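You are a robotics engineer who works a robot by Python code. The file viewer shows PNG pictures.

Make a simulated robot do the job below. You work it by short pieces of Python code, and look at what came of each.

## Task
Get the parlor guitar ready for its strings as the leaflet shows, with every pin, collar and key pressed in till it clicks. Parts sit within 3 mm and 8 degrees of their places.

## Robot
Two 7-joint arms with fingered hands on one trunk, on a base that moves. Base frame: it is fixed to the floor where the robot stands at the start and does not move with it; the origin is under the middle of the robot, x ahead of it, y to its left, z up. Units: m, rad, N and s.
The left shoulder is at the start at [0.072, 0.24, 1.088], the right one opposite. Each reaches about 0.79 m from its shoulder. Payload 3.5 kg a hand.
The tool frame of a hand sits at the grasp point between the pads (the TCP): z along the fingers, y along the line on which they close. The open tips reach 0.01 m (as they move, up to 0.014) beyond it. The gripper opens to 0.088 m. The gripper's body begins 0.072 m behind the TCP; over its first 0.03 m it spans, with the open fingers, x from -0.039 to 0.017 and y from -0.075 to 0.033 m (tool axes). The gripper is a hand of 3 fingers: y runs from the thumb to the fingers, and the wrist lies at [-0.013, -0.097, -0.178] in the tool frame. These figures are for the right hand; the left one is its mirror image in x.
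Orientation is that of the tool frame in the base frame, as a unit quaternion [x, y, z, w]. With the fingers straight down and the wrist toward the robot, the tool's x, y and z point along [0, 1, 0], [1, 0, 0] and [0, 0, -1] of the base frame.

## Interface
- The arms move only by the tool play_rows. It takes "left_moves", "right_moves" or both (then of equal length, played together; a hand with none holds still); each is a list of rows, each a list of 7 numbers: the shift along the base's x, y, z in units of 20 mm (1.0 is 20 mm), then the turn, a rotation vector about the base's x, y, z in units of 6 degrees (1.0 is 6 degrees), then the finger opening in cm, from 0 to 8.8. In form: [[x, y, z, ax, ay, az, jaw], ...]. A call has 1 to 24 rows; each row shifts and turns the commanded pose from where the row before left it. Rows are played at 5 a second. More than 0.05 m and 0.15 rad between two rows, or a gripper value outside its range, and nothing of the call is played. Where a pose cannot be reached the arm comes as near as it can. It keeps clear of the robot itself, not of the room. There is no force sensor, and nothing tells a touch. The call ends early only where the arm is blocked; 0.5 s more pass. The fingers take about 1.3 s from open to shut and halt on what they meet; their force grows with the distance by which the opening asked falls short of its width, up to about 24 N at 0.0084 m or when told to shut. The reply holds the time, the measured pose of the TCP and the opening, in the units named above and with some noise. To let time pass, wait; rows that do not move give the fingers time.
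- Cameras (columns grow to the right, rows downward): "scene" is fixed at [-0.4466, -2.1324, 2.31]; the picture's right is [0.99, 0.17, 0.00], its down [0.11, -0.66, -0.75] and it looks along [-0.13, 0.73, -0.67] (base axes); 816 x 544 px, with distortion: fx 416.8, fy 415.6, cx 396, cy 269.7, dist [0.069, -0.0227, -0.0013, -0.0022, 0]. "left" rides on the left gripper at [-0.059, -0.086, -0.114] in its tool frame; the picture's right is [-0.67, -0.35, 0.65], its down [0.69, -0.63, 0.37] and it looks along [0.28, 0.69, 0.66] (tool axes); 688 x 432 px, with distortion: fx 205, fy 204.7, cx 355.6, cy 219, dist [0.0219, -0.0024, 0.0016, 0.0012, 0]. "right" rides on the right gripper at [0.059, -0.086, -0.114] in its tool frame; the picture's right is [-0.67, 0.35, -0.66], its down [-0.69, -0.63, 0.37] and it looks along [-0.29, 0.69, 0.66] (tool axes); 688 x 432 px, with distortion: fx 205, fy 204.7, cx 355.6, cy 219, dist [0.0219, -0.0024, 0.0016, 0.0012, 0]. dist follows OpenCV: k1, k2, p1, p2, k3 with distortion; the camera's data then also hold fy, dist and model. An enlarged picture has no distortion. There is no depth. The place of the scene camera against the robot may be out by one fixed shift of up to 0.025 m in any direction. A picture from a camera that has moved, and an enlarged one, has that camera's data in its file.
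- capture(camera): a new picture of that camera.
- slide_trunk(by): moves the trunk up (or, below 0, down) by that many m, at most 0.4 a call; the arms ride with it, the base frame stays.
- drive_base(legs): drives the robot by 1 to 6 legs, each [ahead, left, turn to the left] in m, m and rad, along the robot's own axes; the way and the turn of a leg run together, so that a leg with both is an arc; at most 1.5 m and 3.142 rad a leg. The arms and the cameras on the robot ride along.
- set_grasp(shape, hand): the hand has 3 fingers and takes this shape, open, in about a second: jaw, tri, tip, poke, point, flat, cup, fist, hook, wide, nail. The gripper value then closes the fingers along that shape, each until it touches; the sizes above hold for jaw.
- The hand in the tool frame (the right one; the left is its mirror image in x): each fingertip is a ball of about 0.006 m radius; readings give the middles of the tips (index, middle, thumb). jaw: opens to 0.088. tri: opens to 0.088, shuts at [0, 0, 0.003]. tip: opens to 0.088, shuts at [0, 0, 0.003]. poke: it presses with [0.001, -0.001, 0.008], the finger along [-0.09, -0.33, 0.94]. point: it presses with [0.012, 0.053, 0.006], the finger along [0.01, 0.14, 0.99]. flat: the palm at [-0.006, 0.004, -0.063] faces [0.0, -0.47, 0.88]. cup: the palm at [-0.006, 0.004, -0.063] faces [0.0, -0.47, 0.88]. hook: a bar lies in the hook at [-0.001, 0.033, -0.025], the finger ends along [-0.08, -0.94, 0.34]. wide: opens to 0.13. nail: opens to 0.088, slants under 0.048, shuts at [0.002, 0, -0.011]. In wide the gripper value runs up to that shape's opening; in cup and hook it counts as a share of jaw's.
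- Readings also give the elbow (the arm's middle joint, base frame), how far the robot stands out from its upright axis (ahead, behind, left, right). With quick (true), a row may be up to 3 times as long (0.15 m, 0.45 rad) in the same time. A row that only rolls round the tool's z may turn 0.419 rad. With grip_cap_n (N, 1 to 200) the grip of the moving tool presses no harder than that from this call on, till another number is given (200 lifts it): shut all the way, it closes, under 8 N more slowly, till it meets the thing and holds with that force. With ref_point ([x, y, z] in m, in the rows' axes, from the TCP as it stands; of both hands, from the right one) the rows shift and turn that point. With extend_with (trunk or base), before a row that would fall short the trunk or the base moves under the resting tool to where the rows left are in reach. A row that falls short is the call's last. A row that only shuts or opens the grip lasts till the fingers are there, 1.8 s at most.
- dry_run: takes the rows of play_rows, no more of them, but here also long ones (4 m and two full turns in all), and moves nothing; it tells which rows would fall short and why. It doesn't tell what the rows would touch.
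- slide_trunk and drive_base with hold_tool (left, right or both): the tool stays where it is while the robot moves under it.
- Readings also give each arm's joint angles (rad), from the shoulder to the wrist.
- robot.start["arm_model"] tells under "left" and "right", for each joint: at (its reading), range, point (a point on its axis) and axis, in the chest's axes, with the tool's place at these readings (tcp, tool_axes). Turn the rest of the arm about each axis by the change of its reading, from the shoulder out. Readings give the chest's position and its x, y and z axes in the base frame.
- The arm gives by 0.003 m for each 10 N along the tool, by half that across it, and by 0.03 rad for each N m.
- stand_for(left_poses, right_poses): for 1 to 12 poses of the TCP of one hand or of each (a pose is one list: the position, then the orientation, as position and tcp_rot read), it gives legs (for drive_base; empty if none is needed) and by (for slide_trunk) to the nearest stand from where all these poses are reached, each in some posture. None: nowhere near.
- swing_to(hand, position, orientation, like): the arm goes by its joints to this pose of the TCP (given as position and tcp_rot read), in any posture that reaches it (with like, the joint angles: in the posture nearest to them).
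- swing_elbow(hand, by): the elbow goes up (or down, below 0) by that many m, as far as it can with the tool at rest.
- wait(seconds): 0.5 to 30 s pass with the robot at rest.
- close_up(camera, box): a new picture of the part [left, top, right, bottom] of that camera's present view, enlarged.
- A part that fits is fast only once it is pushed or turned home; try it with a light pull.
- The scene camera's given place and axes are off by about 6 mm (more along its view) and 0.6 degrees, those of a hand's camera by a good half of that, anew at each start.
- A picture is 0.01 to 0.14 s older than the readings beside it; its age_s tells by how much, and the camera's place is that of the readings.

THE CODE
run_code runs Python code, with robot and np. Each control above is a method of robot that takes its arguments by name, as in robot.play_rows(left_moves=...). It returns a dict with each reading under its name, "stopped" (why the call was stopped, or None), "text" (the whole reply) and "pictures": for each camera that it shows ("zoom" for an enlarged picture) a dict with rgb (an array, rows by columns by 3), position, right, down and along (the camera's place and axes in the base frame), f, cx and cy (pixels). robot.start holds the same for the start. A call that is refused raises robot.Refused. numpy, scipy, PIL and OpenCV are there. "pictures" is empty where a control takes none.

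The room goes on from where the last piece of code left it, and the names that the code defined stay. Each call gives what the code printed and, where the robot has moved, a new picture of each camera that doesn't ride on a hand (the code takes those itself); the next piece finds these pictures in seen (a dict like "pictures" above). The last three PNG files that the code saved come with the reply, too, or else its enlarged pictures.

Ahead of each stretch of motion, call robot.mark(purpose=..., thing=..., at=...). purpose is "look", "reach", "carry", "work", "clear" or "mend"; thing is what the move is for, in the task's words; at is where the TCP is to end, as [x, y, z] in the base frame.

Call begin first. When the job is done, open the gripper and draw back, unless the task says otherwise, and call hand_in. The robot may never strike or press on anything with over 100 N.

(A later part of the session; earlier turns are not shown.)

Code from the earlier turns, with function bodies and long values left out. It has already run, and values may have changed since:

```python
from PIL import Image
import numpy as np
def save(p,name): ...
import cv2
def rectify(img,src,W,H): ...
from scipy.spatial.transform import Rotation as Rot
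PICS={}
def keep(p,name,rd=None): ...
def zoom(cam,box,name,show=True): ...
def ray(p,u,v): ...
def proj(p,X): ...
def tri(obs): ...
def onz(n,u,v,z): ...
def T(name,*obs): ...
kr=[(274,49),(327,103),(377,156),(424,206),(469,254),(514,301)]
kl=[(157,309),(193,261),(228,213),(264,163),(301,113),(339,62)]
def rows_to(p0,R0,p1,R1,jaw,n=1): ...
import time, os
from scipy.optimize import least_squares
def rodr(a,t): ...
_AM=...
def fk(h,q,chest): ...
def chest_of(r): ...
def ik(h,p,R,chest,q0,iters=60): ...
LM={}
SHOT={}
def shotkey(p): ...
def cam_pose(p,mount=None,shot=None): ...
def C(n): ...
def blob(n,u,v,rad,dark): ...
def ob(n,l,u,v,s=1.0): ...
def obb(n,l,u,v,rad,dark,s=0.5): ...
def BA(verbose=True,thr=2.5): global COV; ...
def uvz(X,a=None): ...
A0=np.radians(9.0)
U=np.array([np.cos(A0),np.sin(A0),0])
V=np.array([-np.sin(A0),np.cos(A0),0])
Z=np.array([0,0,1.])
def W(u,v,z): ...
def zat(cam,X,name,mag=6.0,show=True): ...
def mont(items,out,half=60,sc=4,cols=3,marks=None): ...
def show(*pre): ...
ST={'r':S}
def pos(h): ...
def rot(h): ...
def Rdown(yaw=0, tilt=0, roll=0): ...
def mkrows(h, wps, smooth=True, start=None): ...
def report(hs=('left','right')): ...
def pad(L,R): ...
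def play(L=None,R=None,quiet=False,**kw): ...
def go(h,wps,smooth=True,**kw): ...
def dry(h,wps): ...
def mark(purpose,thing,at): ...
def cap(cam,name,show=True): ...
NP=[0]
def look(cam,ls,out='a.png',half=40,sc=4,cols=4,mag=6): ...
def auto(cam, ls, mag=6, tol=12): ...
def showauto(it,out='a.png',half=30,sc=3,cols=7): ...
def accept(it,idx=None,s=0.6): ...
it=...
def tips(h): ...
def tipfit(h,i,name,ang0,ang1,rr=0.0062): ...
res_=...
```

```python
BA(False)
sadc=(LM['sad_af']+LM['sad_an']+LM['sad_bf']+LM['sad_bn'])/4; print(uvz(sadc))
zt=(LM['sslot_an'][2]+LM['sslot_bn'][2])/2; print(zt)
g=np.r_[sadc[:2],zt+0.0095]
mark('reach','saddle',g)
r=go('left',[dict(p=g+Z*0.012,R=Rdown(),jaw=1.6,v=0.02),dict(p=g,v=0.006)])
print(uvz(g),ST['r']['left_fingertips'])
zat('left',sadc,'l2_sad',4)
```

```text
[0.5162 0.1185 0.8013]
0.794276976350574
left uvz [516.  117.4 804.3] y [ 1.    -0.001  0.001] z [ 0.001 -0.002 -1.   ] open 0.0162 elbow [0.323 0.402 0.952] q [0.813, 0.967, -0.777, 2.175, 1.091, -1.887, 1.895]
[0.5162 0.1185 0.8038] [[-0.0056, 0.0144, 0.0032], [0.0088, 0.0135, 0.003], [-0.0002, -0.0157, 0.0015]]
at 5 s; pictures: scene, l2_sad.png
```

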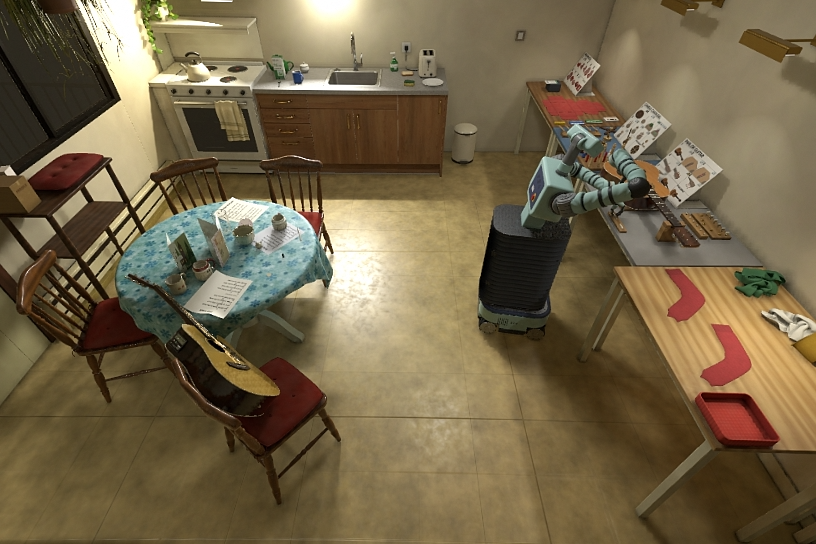

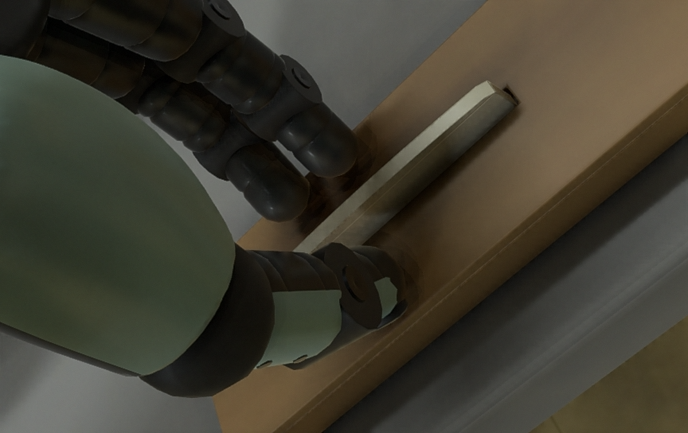

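```python
zat('scene',sadc,'s2',8,False); zat('right',sadc,'r2',6,False)
mont([('s2',*proj(C('s2'),sadc)[0],proj(C('s2'),tips('left')))],'a.png',half=50,sc=8)
_=look('left',['sad_bf','sslot_bn','nut_af','nslot_an','nut_bf','nslot_bn','st3','st4'],'b.png')
```

```text
[('l24', 'sad_bf', [345.6, 216.4]), ('l24', 'sslot_bn', [395.7, 250.5]), ('l25', 'nut_af', [346.5, 216.8]), ('l25', 'nslot_an', [408.4, 293.1]), ('l26', 'nut_bf', [347.2, 216.9]), ('l26', 'nslot_bn', [433.6, 287.8]), ('l26', 'st3', [367.8, 85.2]), ('l27', 'st4', [347.4, 217.8])]
at 5 s; pictures: a.png, b.png
```

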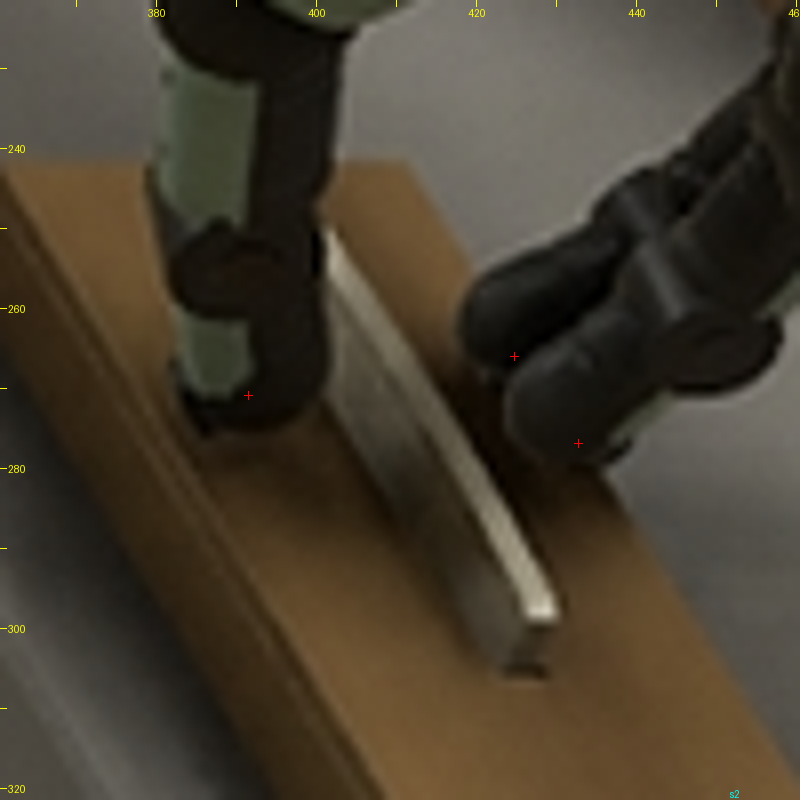

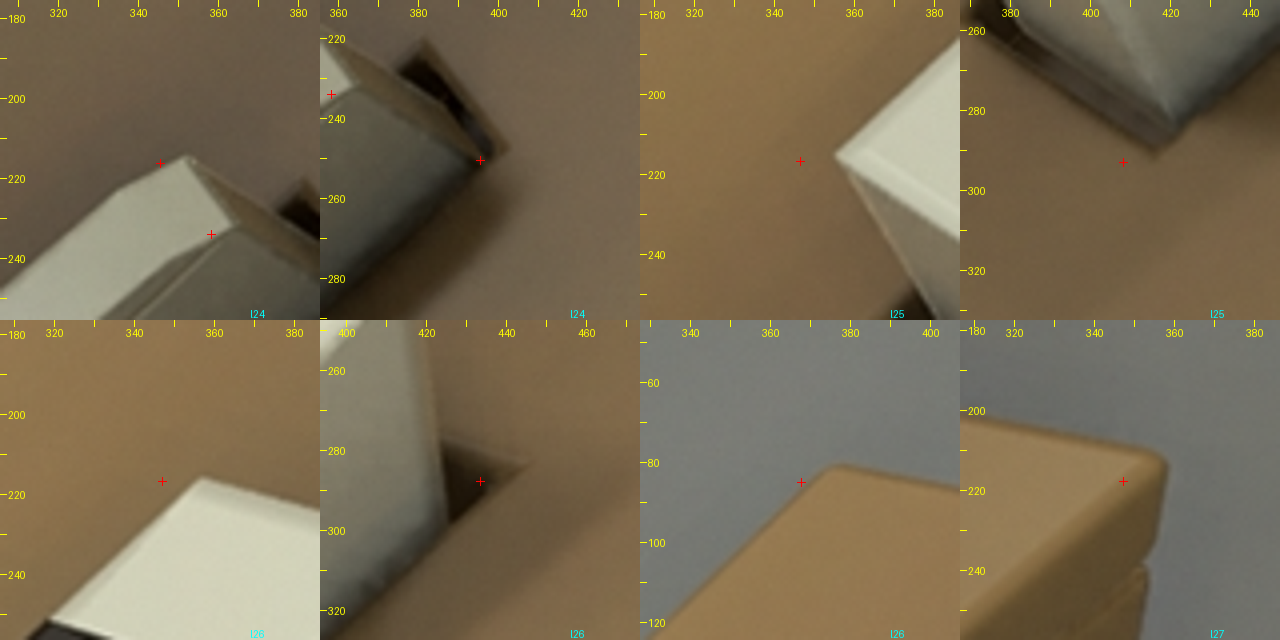

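```python
for n,l,u,v in [('l24','sad_bf',352.5,214),('l24','sad_bn',365,231.5),('l24','sslot_bn',403,247.5),('l25','nut_af',355,215.3),('l25','nslot_an',416.5,291.5),('l26','nut_bf',356.7,215.7),('l26','nslot_bn',446.5,283)]: ob(n,l,u,v,1.5)
for n,l,u,v in [('l26','st3',375.5,80.5),('l27','st4',359.5,212)]: ob(n,l,u,v,2.5)
SHOT_SIG=np.r_[[0.0005]*3,[0.0015]*3]
BA(); show('sad','sslot')
for k,s in SHOT.items(): print(k[:4],(s[:3]*1000).round(2),np.degrees(s[3:]).round(3))
r=go('left',[dict(d=-Z*0.003,n=1)]); print(ST['r']['left_fingertips'])
zat('scene',sadc,'s2',8,False)
mont([('s2',*proj(C('s2'),sadc)[0],proj(C('s2'),tips('left')))],'a.png',half=50,sc=8)
zat('left',sadc,'l2_sad',4)
```

```text
n 126 rms px 0.54
left [ 1.32 -2.03  0.71] [-0.301 -0.028  0.456] sd [1.46 1.46 1.42] [0.144 0.112 0.135]
right [-1.14 -0.49 -2.12] [-0.017  0.624 -0.185] sd [1.45 1.45 1.46] [0.111 0.122 0.162]
scene [ 7.3   9.78 10.01] [-0.384 -0.527  0.076] sd [7.87 7.49 7.01] [0.151 0.168 0.121]
  out l_sad st2 [-2.1 -2.2]
sad_af [518.  154.4 800.9] [1.6 1.5 1.7]
sad_an [514.9 154.3 801.1] [1.6 1.5 1.7]
sad_bf [517.4  82.3 800.8] [1.6 1.5 1.6]
sad_bn [514.5  82.4 800.7] [1.6 1.5 1.6]
sslot_an [514.7 154.9 793.6] [1.6 1.5 1.7]
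sslot_bn [513.9  81.4 794. ] [1.6 1.5 1.6]
('left', np.float64(0.2869), np.float64(0.3126), np.float64(1.2701)) [ 0.   -0.05 -0.11] [-0.004  0.016  0.003]
('right', np.float64(0.3182), np.float64(0.0391), np.float64(1.216)) [-0.03 -0.03 -0.03] [-0.     0.03  -0.004]
('left', np.float64(0.4159), np.float64(0.1271), np.float64(0.9626)) [ 0.36 -0.17  0.05] [-0.007  0.013  0.044]
('right', np.float64(0.3183), np.float64(0.0387), np.float64(1.2163)) [-0.04 -0.   -0.1 ] [-0.001  0.026 -0.012]
('left', np.float64(0.4153), np.float64(0.1269), np.float64(0.9177)) [-0.28  0.09  0.11] [-0.016 -0.032 -0.006]
left uvz [516.  118.8 802.8] y [ 1.    -0.001  0.001] z [ 0.001 -0.002 -1.   ] open 0.0164 elbow [0.322 0.403 0.952] q [0.81, 0.967, -0.777, 2.173, 1.086, -1.88, 1.89]
[[-0.0056, 0.0144, 0.0032], [0.0088, 0.0135, 0.003], [-0.0002, -0.0157, 0.0015]]
at 6 s; pictures: scene, a.png, l2_sad.png
```

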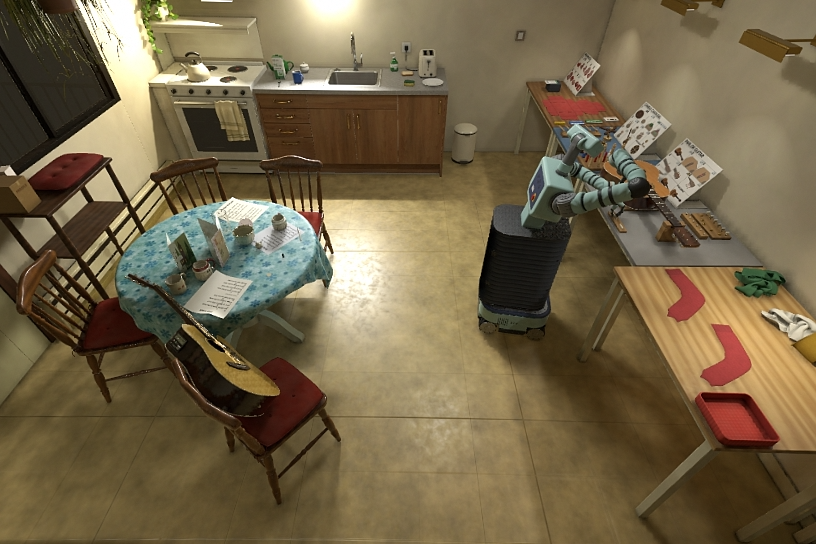

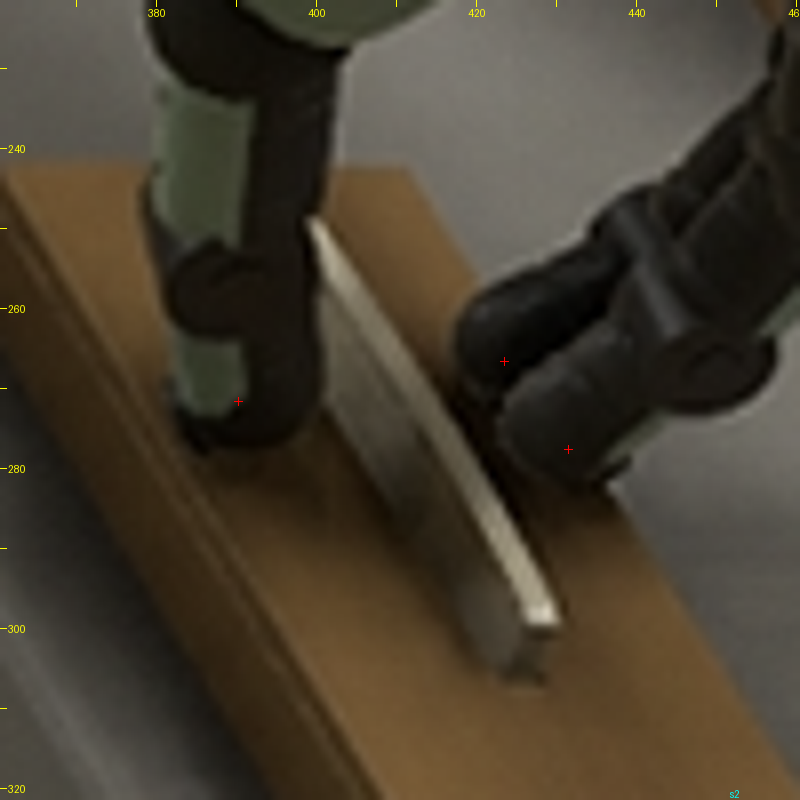

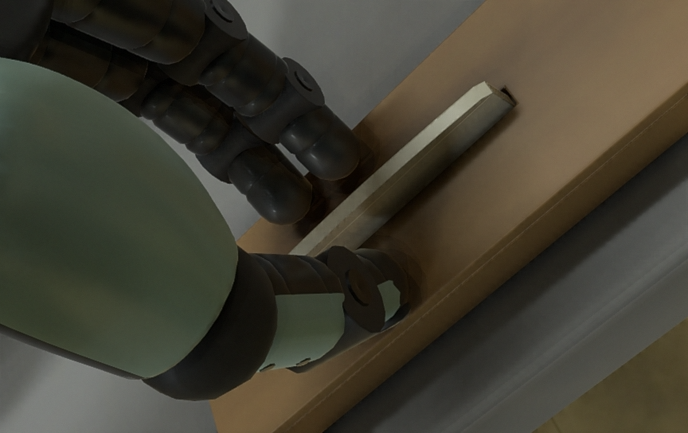

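```python
EST={h:[pos(h),rot(h)] for h in('left','right')}
EST['left'][0]=W(0.516,0.1181,0.8021)
_play=play
def mpos(h): return np.array(ST['r'][h+'_position'],float)
def mrot(h): return Rot.from_quat(ST['r'][h+'_tcp_rot'])
def pos(h): return EST[h][0].copy()
def rot(h): return EST[h][1]
def blend(h,k):
    EST[h][0]=EST[h][0]+k*(mpos(h)-EST[h][0]); EST[h][1]=Rot.from_rotvec(k*(mrot(h)*EST[h][1].inv()).as_rotvec())*EST[h][1]
def report(hs=('left','right')):
    r=ST['r']
    for h in hs:
        print(h,'meas',(uvz(mpos(h))*1000).round(1),'est',(uvz(pos(h))*1000).round(1),'drot',np.degrees(uvz((mrot(h)*rot(h).inv()).as_rotvec())).round(2),'open',r[h+'_opening'],'elbow',uvz(r[h+'_elbow']).round(3),'q',r[h+'_joint angles'],'t',r['time_s'])
def play(L=None,R=None,quiet=False,k=None,**kw):
    r=_play(L,R,quiet=True,**kw)
    for h,rows in(('left',L),('right',R)):
        if not rows: continue
        tot=0
        for w in rows:
            EST[h][0]=EST[h][0]+0.02*np.array(w[:3]); EST[h][1]=Rot.from_rotvec(np.radians(6)*np.array(w[3:6]))*EST[h][1]; tot+=0.02*np.linalg.norm(w[:3])
        if not quiet: report([h])
        blend(h,1.0 if r['stopped'] else (k if k is not None else (0.7 if tot>0.1 else 0.25)))
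    return r
def grip(h,j,**kw):
    return play(**{'L' if h=='left' else 'R':[[0]*6+[j]]},k=0,**kw)
mark('reach','saddle',pos('left'))
grip('left',0.0,grip_cap_n=12); print(ST['r']['left_fingertips'])
zat('left',sadc,'l3_a',4)
mark('carry','saddle',pos('left')+Z*0.025)
go('left',[dict(d=Z*0.008,v=0.004),dict(d=Z*0.017,v=0.009)]); print(ST['r']['left_fingertips'])
zat('left',pos('left'),'l3_b',3.5)
zat('scene',pos('left'),'s3',8,False)
mont([('s3',*proj(C('s3'),pos('left'))[0],proj(C('s3'),tips('left')))],'a.png',half=60,sc=7)
```

```text
left meas [515.9 118.1 803.2] est [516.  118.1 802.1] drot [0. 0. 0.] open 0.002 elbow [0.325 0.403 0.953] q [0.81, 0.967, -0.777, 2.173, 1.091, -1.88, 1.89] t 6.3
[[-0.0052, 0.0059, 0.0025], [0.0095, 0.0073, 0.0033], [0.0003, -0.0113, 0.0033]]
left meas [517.2 119.4 826.4] est [516.  118.1 827.1] drot [0. 0. 0.] open 0.0 elbow [0.333 0.405 0.961] q [0.852, 0.988, -0.747, 2.203, 1.18, -1.943, 1.922] t 8.1
[[-0.0035, 0.0042, 0.0031], [0.0092, 0.0046, 0.0027], [0.0, -0.0065, 0.0021]]
at 8 s; pictures: scene, l3_a.png, l3_b.png, a.png
```

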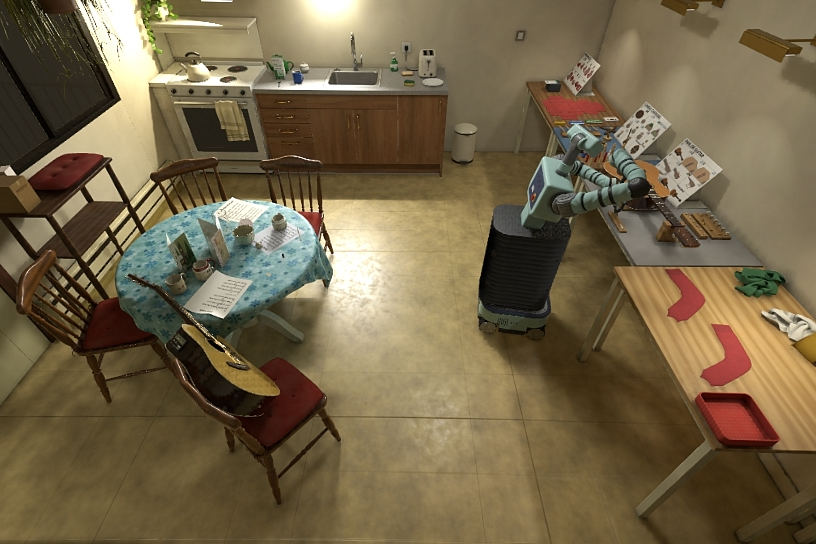

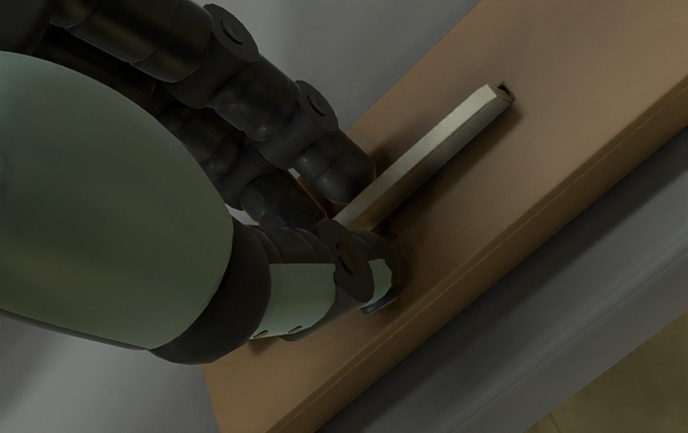

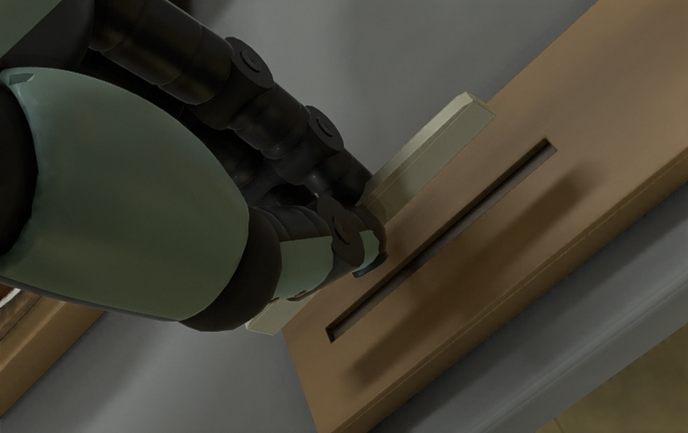

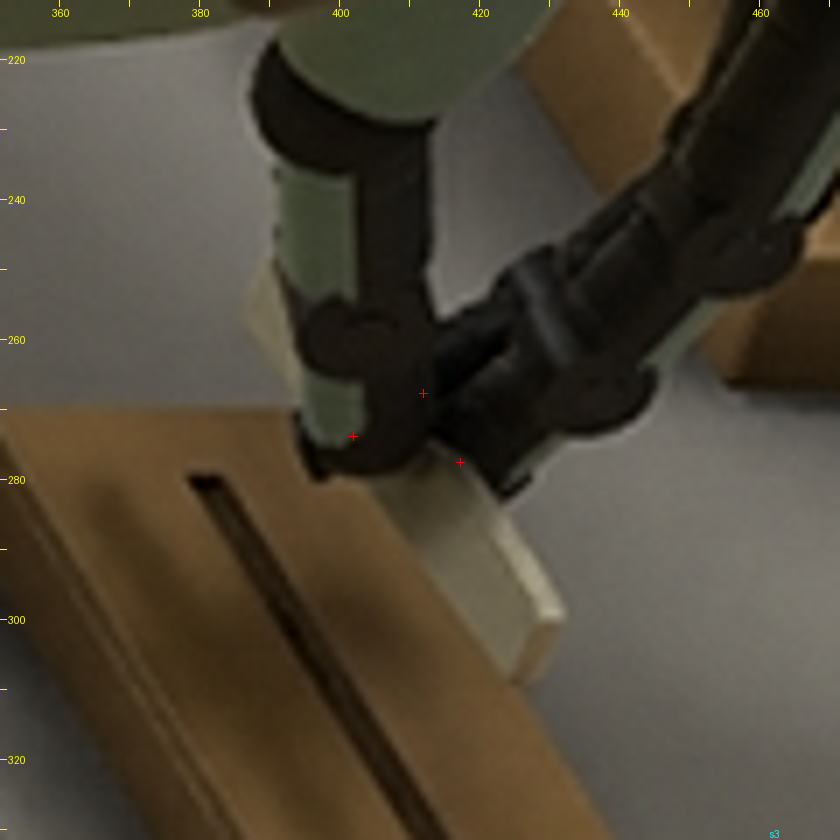

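```python
P=pos('left')
_=look('left',[P+W(0,-0.036,-0.006),P+W(0,0.036,-0.010),'sslot_bn','sslot_an'],'a.png',half=50,sc=6,cols=2)
_=look('right',[P+W(0,-0.036,-0.006),'sslot_bn'],'b.png',half=40,sc=6,cols=2)
```

```text
[('l28', '-', [345.8, 216.7]), ('l29', '-', [343.6, 217.4]), ('l28', 'sslot_bn', [467.0, 292.5]), ('l29', 'sslot_an', [457.1, 250.0])]
[('r30', '-', [340.6, 216.9]), ('r30', 'sslot_bn', [325.5, 266.4])]
at 8 s; pictures: a.png, b.png
```

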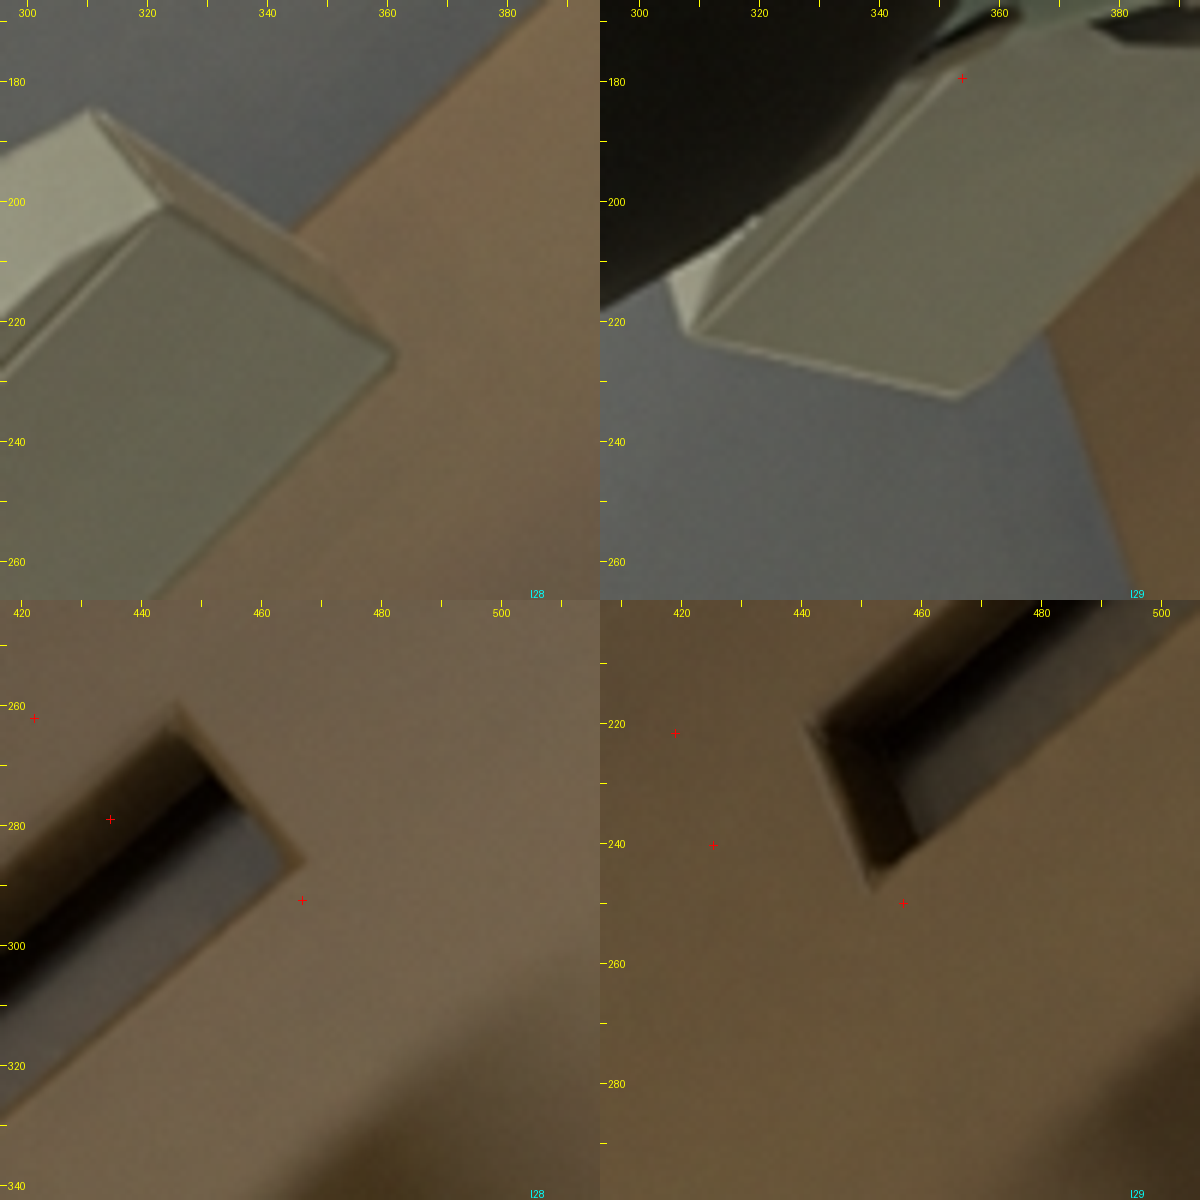

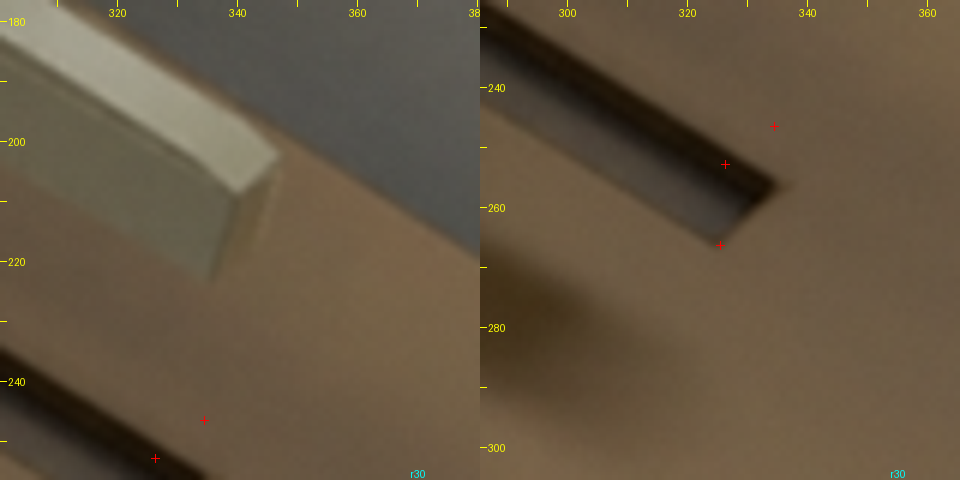

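```python
ob('l28','sslot_bn',467.5,286,1.3);ob('l29','sslot_an',451.5,248.5,1.3);ob('r30','sslot_bn',325.5,266.7,0.8)
ob('l28','sslot_bf',446,259,1.3);ob('r30','sslot_bf',337.5,256.3,0.8);ob('l24','sslot_bf',382,219.5,1.5)
it=auto('left',['dot5','dot7','dot9','pin3','pin4','pin5'])+auto('right',['dot3','dot9','pin0','pin5']); showauto(it)
def fitpose(obs,x0,model,extra0=(),prior=None):
    # obs: (pic, index, u, v); model(extra)->points
    def f(x):
        Pm=Rot.from_rotvec(x[3:6]).apply(model(x[6:]))+x[:3]
        e=np.concatenate([proj(C(n),Pm[i])[0]-(u,v) for n,i,u,v in obs])
        return e if prior is None else np.r_[e,prior(x)]
    s=least_squares(f,np.r_[x0,extra0],x_scale=1e-3); print('res',s.fun.round(1)); return s.x
def sadm(e):
    L,h=0.036,e[0]; t=0.0015
    return np.array([W(t,-L,h),W(-t,-L,h),W(-t,-L,0),W(-t,L,h),W(-t,L,0),W(t,L,h)])
sobs=[('l28',0,310.5,184),('l28',1,322.5,201),('l28',2,362.5,226),('l29',3,307.5,222.5),('l29',4,353.5,233.3),('r30',0,347.5,202.3),('r30',1,340,208.7),('r30',2,335.5,224)]
BA(False)
x=fitpose(sobs,np.r_[P-Z*0.012,0,0,0],sadm,[0.01]); print(uvz(x[:3]),np.degrees(uvz(x[3:6])),x[6:],uvz(x[:3]-mpos('left')))
show('sslot')
```

```text
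[(0, 'dot7', [3.0, -2.5]), (1, 'dot9', [3.0, -3.0]), (2, 'pin3', [2.0, -0.6]), (3, 'pin4', [2.3, -0.5]), (4, 'pin5', [2.0, -0.4]), (5, 'dot3', [-0.6, 0.4]), (6, 'dot9', [-0.4, 0.2]), (7, 'pin0', [-0.7, 0.2]), (8, 'pin5', [-1.0, 0.5])]
res [-0.3  0.7  0.  -0.4 -0.1 -0.1 -0.1  0.   0.1 -0.   0.3  0.4  0.1  0.4 -0.   0.2]
[0.516  0.1183 0.8166] [-1.6705  4.5336  1.3732] [0.008] [-0.0012 -0.001  -0.0098]
sslot_an [514.4 154.7 794.5] [1.6 1.5 1.6]
sslot_bn [514.   81.1 794.2] [1.6 1.5 1.6]
sslot_bf [518.   80.7 795.6] [1.8 1.6 2.3]
at 8 s; pictures: a.png
```

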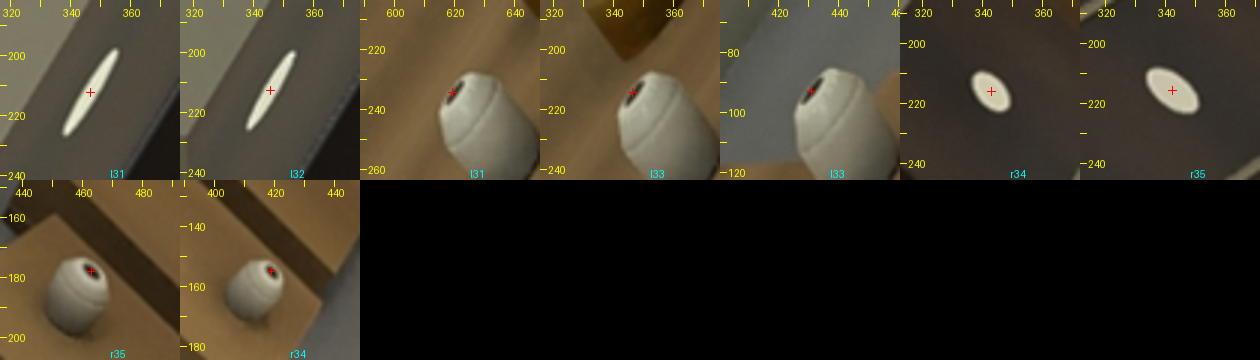

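```python
accept(it); BA(False)
x=fitpose(sobs,np.r_[P-Z*0.012,0,0,0],sadm,[0.01]); print(uvz(x[:3]),np.degrees(uvz(x[3:6])),x[6:])
def to_cam(n,p,R):
    t,Rc=cam_pose(PICS[n]); return Rc.T@(p-t),Rot.from_matrix(Rc.T)*R
SAD=to_cam('l28',x[:3],Rot.from_rotvec(x[3:6]))
Pm=Rot.from_rotvec(x[3:6]).apply(sadm(x[6:]))+x[:3]
mont([('s3',*proj(C('s3'),Pm[1])[0],proj(C('s3'),Pm))],'a.png',half=25,sc=12)
PICS['s_base']['cam']='scene';PICS['s_body']['cam']='scene'
zT=0.782
for uv in [(622,219),(510,42)]: print('edge',uvz(onz(C('s_base'),*uv,zT)))
print('wood',uvz(onz(C('s_base'),557,224,zT)))
for z in(0.75,0.8,0.85): print(z,[onz(C('s_base'),*uv,z).round(3) for uv in[(430,120),(415,139),(200,110),(190,85),(197,40),(215,30)]])
print('legs',uvz(onz(C('s_base'),462,512,0)),uvz(onz(C('s_base'),505,478,0)))
zoom('scene',[530,95,690,215],'s_b2'); zat('scene',W(0.727,0.48,0.9),'s_br',7)
```

```text
res [-0.2  0.6  0.2 -0.6 -0.1 -0.1 -0.1  0.   0.2 -0.   0.1  0.1 -0.   0.2 -0.3 -0. ]
[0.5159 0.1185 0.8169] [-1.3928  4.1153  1.6724] [0.0081]
edge [ 0.4708 -0.3216  0.782 ]
edge [0.4598 0.2292 0.782 ]
wood [ 0.3527 -0.3359  0.782 ]
0.75 [array([0.236, 0.041, 0.75 ]), array([ 0.2  , -0.026,  0.75 ]), array([-0.208,  0.   ,  0.75 ]), array([-0.228,  0.082,  0.75 ]), array([-0.214,  0.249,  0.75 ]), array([-0.176,  0.294,  0.75 ])]
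0.8 [array([ 0.214, -0.029,  0.8  ]), array([ 0.179, -0.094,  0.8  ]), array([-0.215, -0.069,  0.8  ]), array([-0.234,  0.011,  0.8  ]), array([-0.221,  0.172,  0.8  ]), array([-0.185,  0.216,  0.8  ])]
0.85 [array([ 0.192, -0.099,  0.85 ]), array([ 0.158, -0.162,  0.85 ]), array([-0.223, -0.138,  0.85 ]), array([-0.241, -0.061,  0.85 ]), array([-0.228,  0.095,  0.85 ]), array([-0.193,  0.137,  0.85 ])]
legs [ 0.3988 -0.3804  0.    ] [ 0.5193 -0.29    0.    ]
at 8 s; pictures: a.png, s_b2.png, s_br.png
```

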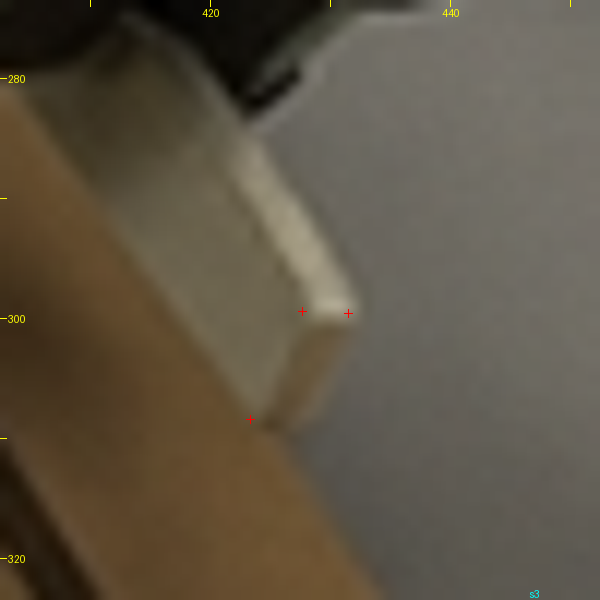

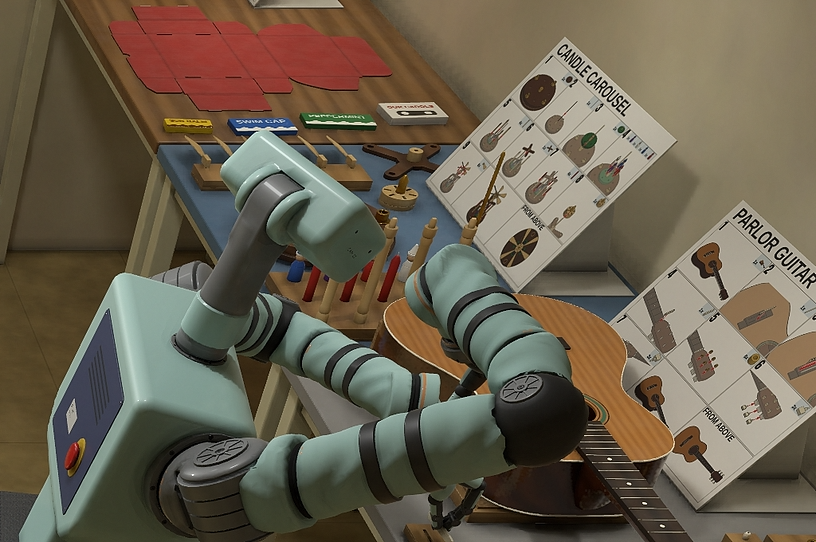

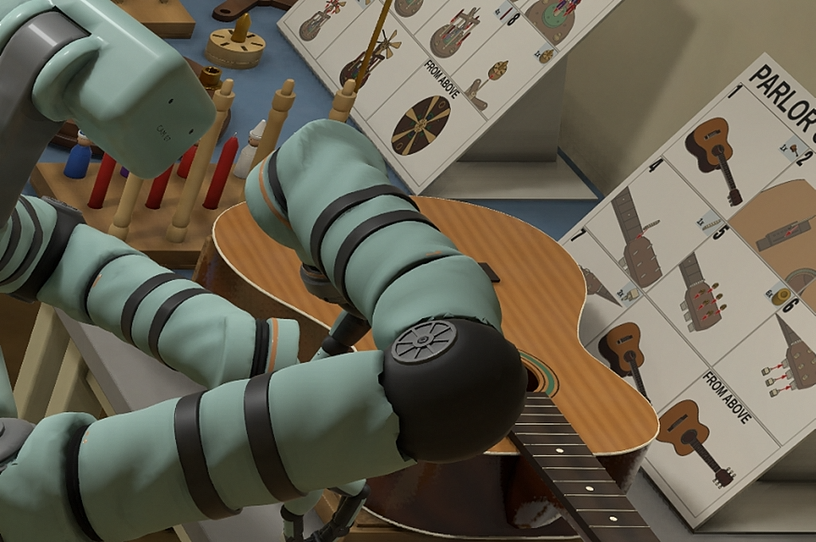

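```python
zat('scene',W(0.728,-0.22,0.89),'s_h',12,False); zat('scene',W(1.05,0.03,0.81),'s_k',10,False)
for n in('s_h','s_k'):
    Image.fromarray(PICS[n]['rgb']).resize((1428,948),Image.BICUBIC).save(n+'.png')
zat('right',W(1.055,0.03,0.81),'r_k',6)
for i,(a,b) in enumerate(zip(kr,kl)): X,e=tri([(C('r_tray'),*a),(C('l_tray'),*b)]); print('key',i,uvz(X),e); LM[f'key{i}']=X
print('wall', uvz(onz(C('s_head'),816,447,0.782)),uvz(onz(C('s_head'),545,140,0.782)))
show('col','pin','dot','fb','hole')
```

```text
key 0 [1.052  0.1202 0.8153] [0.3, 0.3]
key 1 [1.0496 0.08   0.8167] [0.8, 0.8]
key 2 [1.0512 0.0401 0.8154] [0.7, 0.7]
key 3 [1.0497 0.0005 0.8161] [0.4, 0.4]
key 4 [ 1.0485 -0.039   0.8163] [0.3, 0.3]
key 5 [ 1.0502 -0.0799  0.8149] [0.6, 0.6]
wall [ 1.1144 -0.1757  0.782 ] [1.1234 0.1846 0.782 ]
pin0 [927.  115.  818.8] [1.9 1.8 2. ]
pin1 [926.8  75.  818.9] [1.9 1.8 2. ]
pin2 [927.   35.1 818.9] [1.9 1.8 2. ]
pin3 [926.4  -4.9 819. ] [1.8 1.8 2. ]
pin4 [926.7 -44.9 819.1] [1.8 1.8 2. ]
pin5 [926.4 -84.8 818.8] [1.8 1.8 2. ]
col0 [1017.7  112.2  805.5] [2.1 1.9 2.2]
col1 [1059.   100.   805.7] [2.7 2.  2.4]
col2 [995.9  63.5 805.6] [2.1 1.9 2.2]
col3 [986.5  27.3 805.7] [2.  1.9 2.1]
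col4 [995.9 -33.6 805.3] [2.  1.9 2.1]
col5 [1019.8  -72.6  805.6] [2.  2.  2.1]
dot9 [726.1  99.3 906.1] [1.6 1.5 1.7]
dot7 [725.8  53.5 906.2] [1.5 1.6 1.7]
dot5 [725.3   2.2 906.3] [1.5 1.6 1.7]
dot3 [725.  -55.6 906.3] [1.6 1.6 1.7]
fbn [ 702.3 -137.1  905.9] [1.7 1.7 1.8]
fbf [ 746.  -137.8  905.7] [1.7 1.7 1.8]
hole_n0 [ 683.7 -186.6  879.2] [1.7 1.7 1.8]
at 8 s; pictures: s_h.png, s_k.png, r_k.png
```

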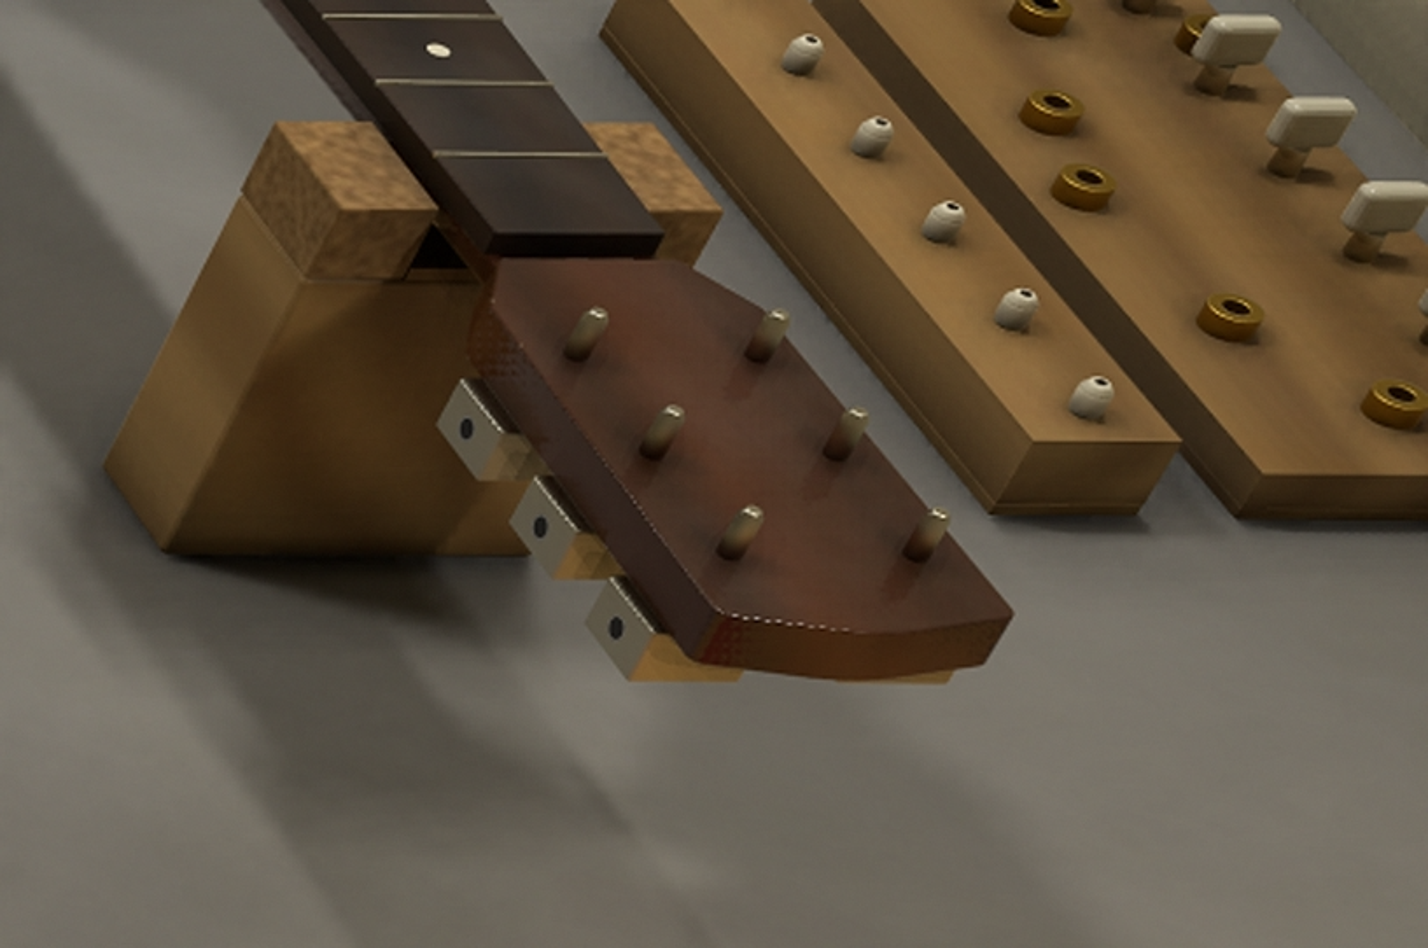

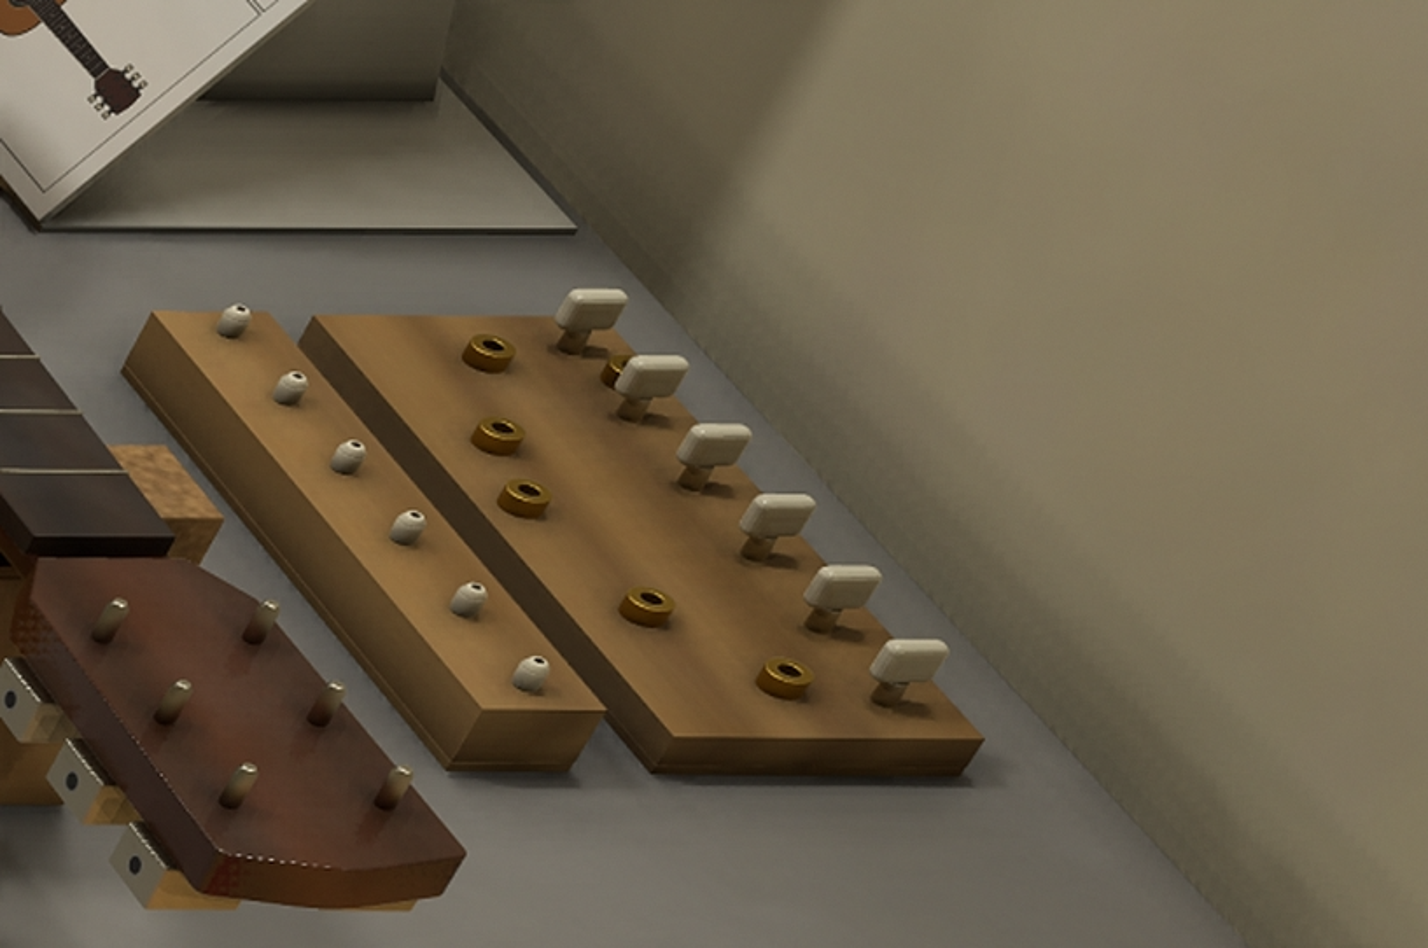

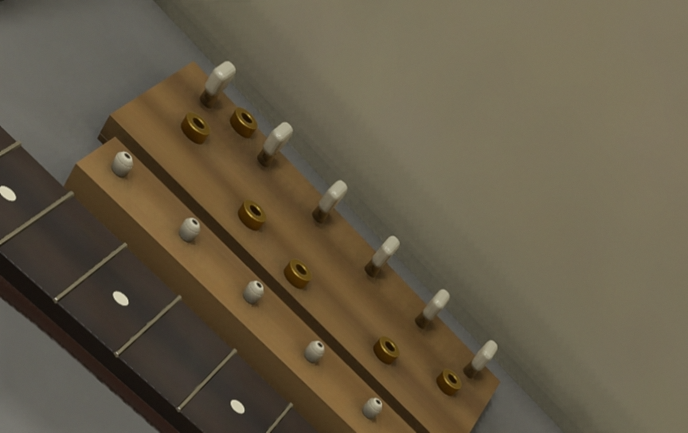

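```python
BOX={'table':([0.465,-0.32,0.70],[1.12,0.68,0.783]),'neck':([0.695,-0.14,0.875],[0.757,0.17,0.908]),'head':([0.683,-0.305,0.868],[0.765,-0.14,0.92]),
 'rest':([0.675,-0.125,0.78],[0.775,-0.08,0.897]),'body':([0.56,0.15,0.78],[0.90,0.64,0.90]),'wall':([1.12,-2,0],[2,2,2]),'trays':([0.905,-0.11,0.78],[1.075,0.14,0.822]),
 'candle':([0.47,0.70,0.78],[1.1,1.3,0.96]),'leaf':([0.93,0.2,0.78],[1.12,0.56,0.93]),'leaf2':([1.02,0.2,0.9],[1.12,0.56,1.07]),'wood':([0.35,-1.4,0.7],[1.12,-0.335,0.83])}
BL=np.array([b[0] for b in BOX.values()]);BH=np.array([b[1] for b in BOX.values()]);BN=list(BOX)
def spheres(h,p,R,pts):
    m=1 if h=='right' else -1
    S_=[(pts[2]+(pts[3]-pts[2])*t,0.052,'upper') for t in(0.3,0.65,1)]+[(pts[3]+(pts[5]-pts[3])*t,0.043,'fore') for t in(0.25,0.5,0.75,1)]
    S_+=[(pts[6],0.04,'wrist')]
    for c,r_,n in [((-0.013,-0.045,-0.11),0.036,'palm'),((-0.011,-0.015,-0.085),0.028,'palm2'),((0.062,-0.094,-0.122),0.02,'cam'),((0,0.025,-0.06),0.016,'knuckle'),((0,-0.025,-0.055),0.018,'thumb')]:
        S_.append((p+R@(np.array(c)*[m,1,1]),r_,n))
    return S_
def clearance(h,p,R,pts):
    S_=spheres(h,p,R,pts); c=uvz(np.array([s[0] for s in S_])); rr=np.array([s[1] for s in S_])
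    d=np.linalg.norm(np.maximum(0,np.maximum(BL[None]-c[:,None],c[:,None]-BH[None])),axis=2)-rr[:,None]
    i,j=np.unravel_index(d.argmin(),d.shape); return d[i,j],S_[i][2]+'/'+BN[j]
def chest_at(ub,vb,low,yaw=0):
    x=0.0355+0.55*low; z=1.0946-0.93*low; pit=np.radians(12+100*low)
    Rz=Rot.from_euler('z',A0+np.radians(yaw))
    return W(ub,vb,0)+Rz.apply([x,0,z]),(Rz*Rot.from_euler('y',pit)).as_matrix()
rng=np.random.default_rng(0)
def solve(h,p,R,chest,n=10,seeds=()):
    m=_AM[h];out=[]
    for q0 in list(seeds)+[rng.uniform(m['rng'][:,0],m['rng'][:,1]) for i in range(n)]:
        q,e=ik(h,p,R,chest,q0,40)
        if e<1e-3:
            pp,RR,pts,ax=fk(h,q,chest); cl,w=clearance(h,pp,RR,pts); mg=np.minimum(q-m['rng'][:,0],m['rng'][:,1]-q).min()
            out.append((min(cl,0.04)+0.03*min(mg,0.3),cl,w,q))
    out.sort(key=lambda a:-a[0]); return out
def Ryz(y,z):
    y=np.array(y,float);z=np.array(z,float);y/=np.linalg.norm(y);z=z-y*(z@y);z/=np.linalg.norm(z); return np.array([np.cross(y,z),y,z]).T
t0=time.time()
ch=chest_at(0.235,0.27,0.15)
for fam in 'AB':
  for sg in(1,-1):
    for phi in(-60,-45,-30,0,30,45,60):
        ph=np.radians(phi)
        if fam=='A': R=Ryz(sg*U,-Z*np.cos(ph)+V*np.sin(ph))
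        else: R=Ryz(sg*V,-Z*np.cos(ph)+U*np.sin(ph))
        line=f'{fam} {sg:2d} {phi:4d} '
        for v in(0.12,0.02,-0.08):
            o=solve('right',W(1.05,v,0.818),R,ch,4); line+=(f'| {o[0][1]*1000:4.0f} {o[0][2]:12s}' if o else '|   --             ')
        print(line)
print(time.time()-t0)
```

```text
A  1  -60 |  -43 fore/leaf   |  -42 fore/body   |   --             
A  1  -45 |   --             |  -37 fore/neck   |  -38 fore/neck   
A  1  -30 |  -52 upper/neck  |   --             |  -38 fore/neck   
A  1    0 |    1 cam/leaf    |  -36 upper/neck  |   29 knuckle/wall
A  1   30 |   26 thumb/trays |   20 upper/head  |  -49 upper/neck  
A  1   45 |  -23 fore/neck   |   17 thumb/trays |   --             
A  1   60 |    1 palm2/trays |  -33 fore/head   |   --             
A -1  -60 |   --             |   --             |   --             
A -1  -45 |   --             |   --             |   --             
A -1  -30 |   --             |   --             |   --             
A -1    0 |   --             |   --             |   --             
A -1   30 |   --             |   --             |   --             
A -1   45 |   --             |   --             |   --             
A -1   60 |   --             |   --             |   --             
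B  1  -60 |   --             |   --             |   --             
B  1  -45 |   --             |   --             |   --             
B  1  -30 |   --             |   --             |   --             
B  1    0 |   --             |   --             |   --             
B  1   30 |  -52 upper/neck  |   26 thumb/trays |   --             
B  1   45 |   17 thumb/trays |   17 thumb/trays |  -28 upper/neck  
B  1   60 |  -17 cam/trays   |  -17 cam/trays   |  -43 fore/head   
B -1  -60 |   --             |   --             |   --             
B -1  -45 |   --             |   --             |   --             
B -1  -30 |   --             |   --             |   --             
B -1    0 |   --             |   --             |   --             
B -1   30 |  -24 wrist/leaf  |   26 thumb/trays |   26 thumb/trays 
B -1   45 |   --             |    7 fore/body   |   16 upper/head  
B -1   60 |  -43 fore/body   |  -52 upper/table |    1 palm2/trays 
17.889139652252197
at 8 s; pictures: none, as the robot has not moved
```

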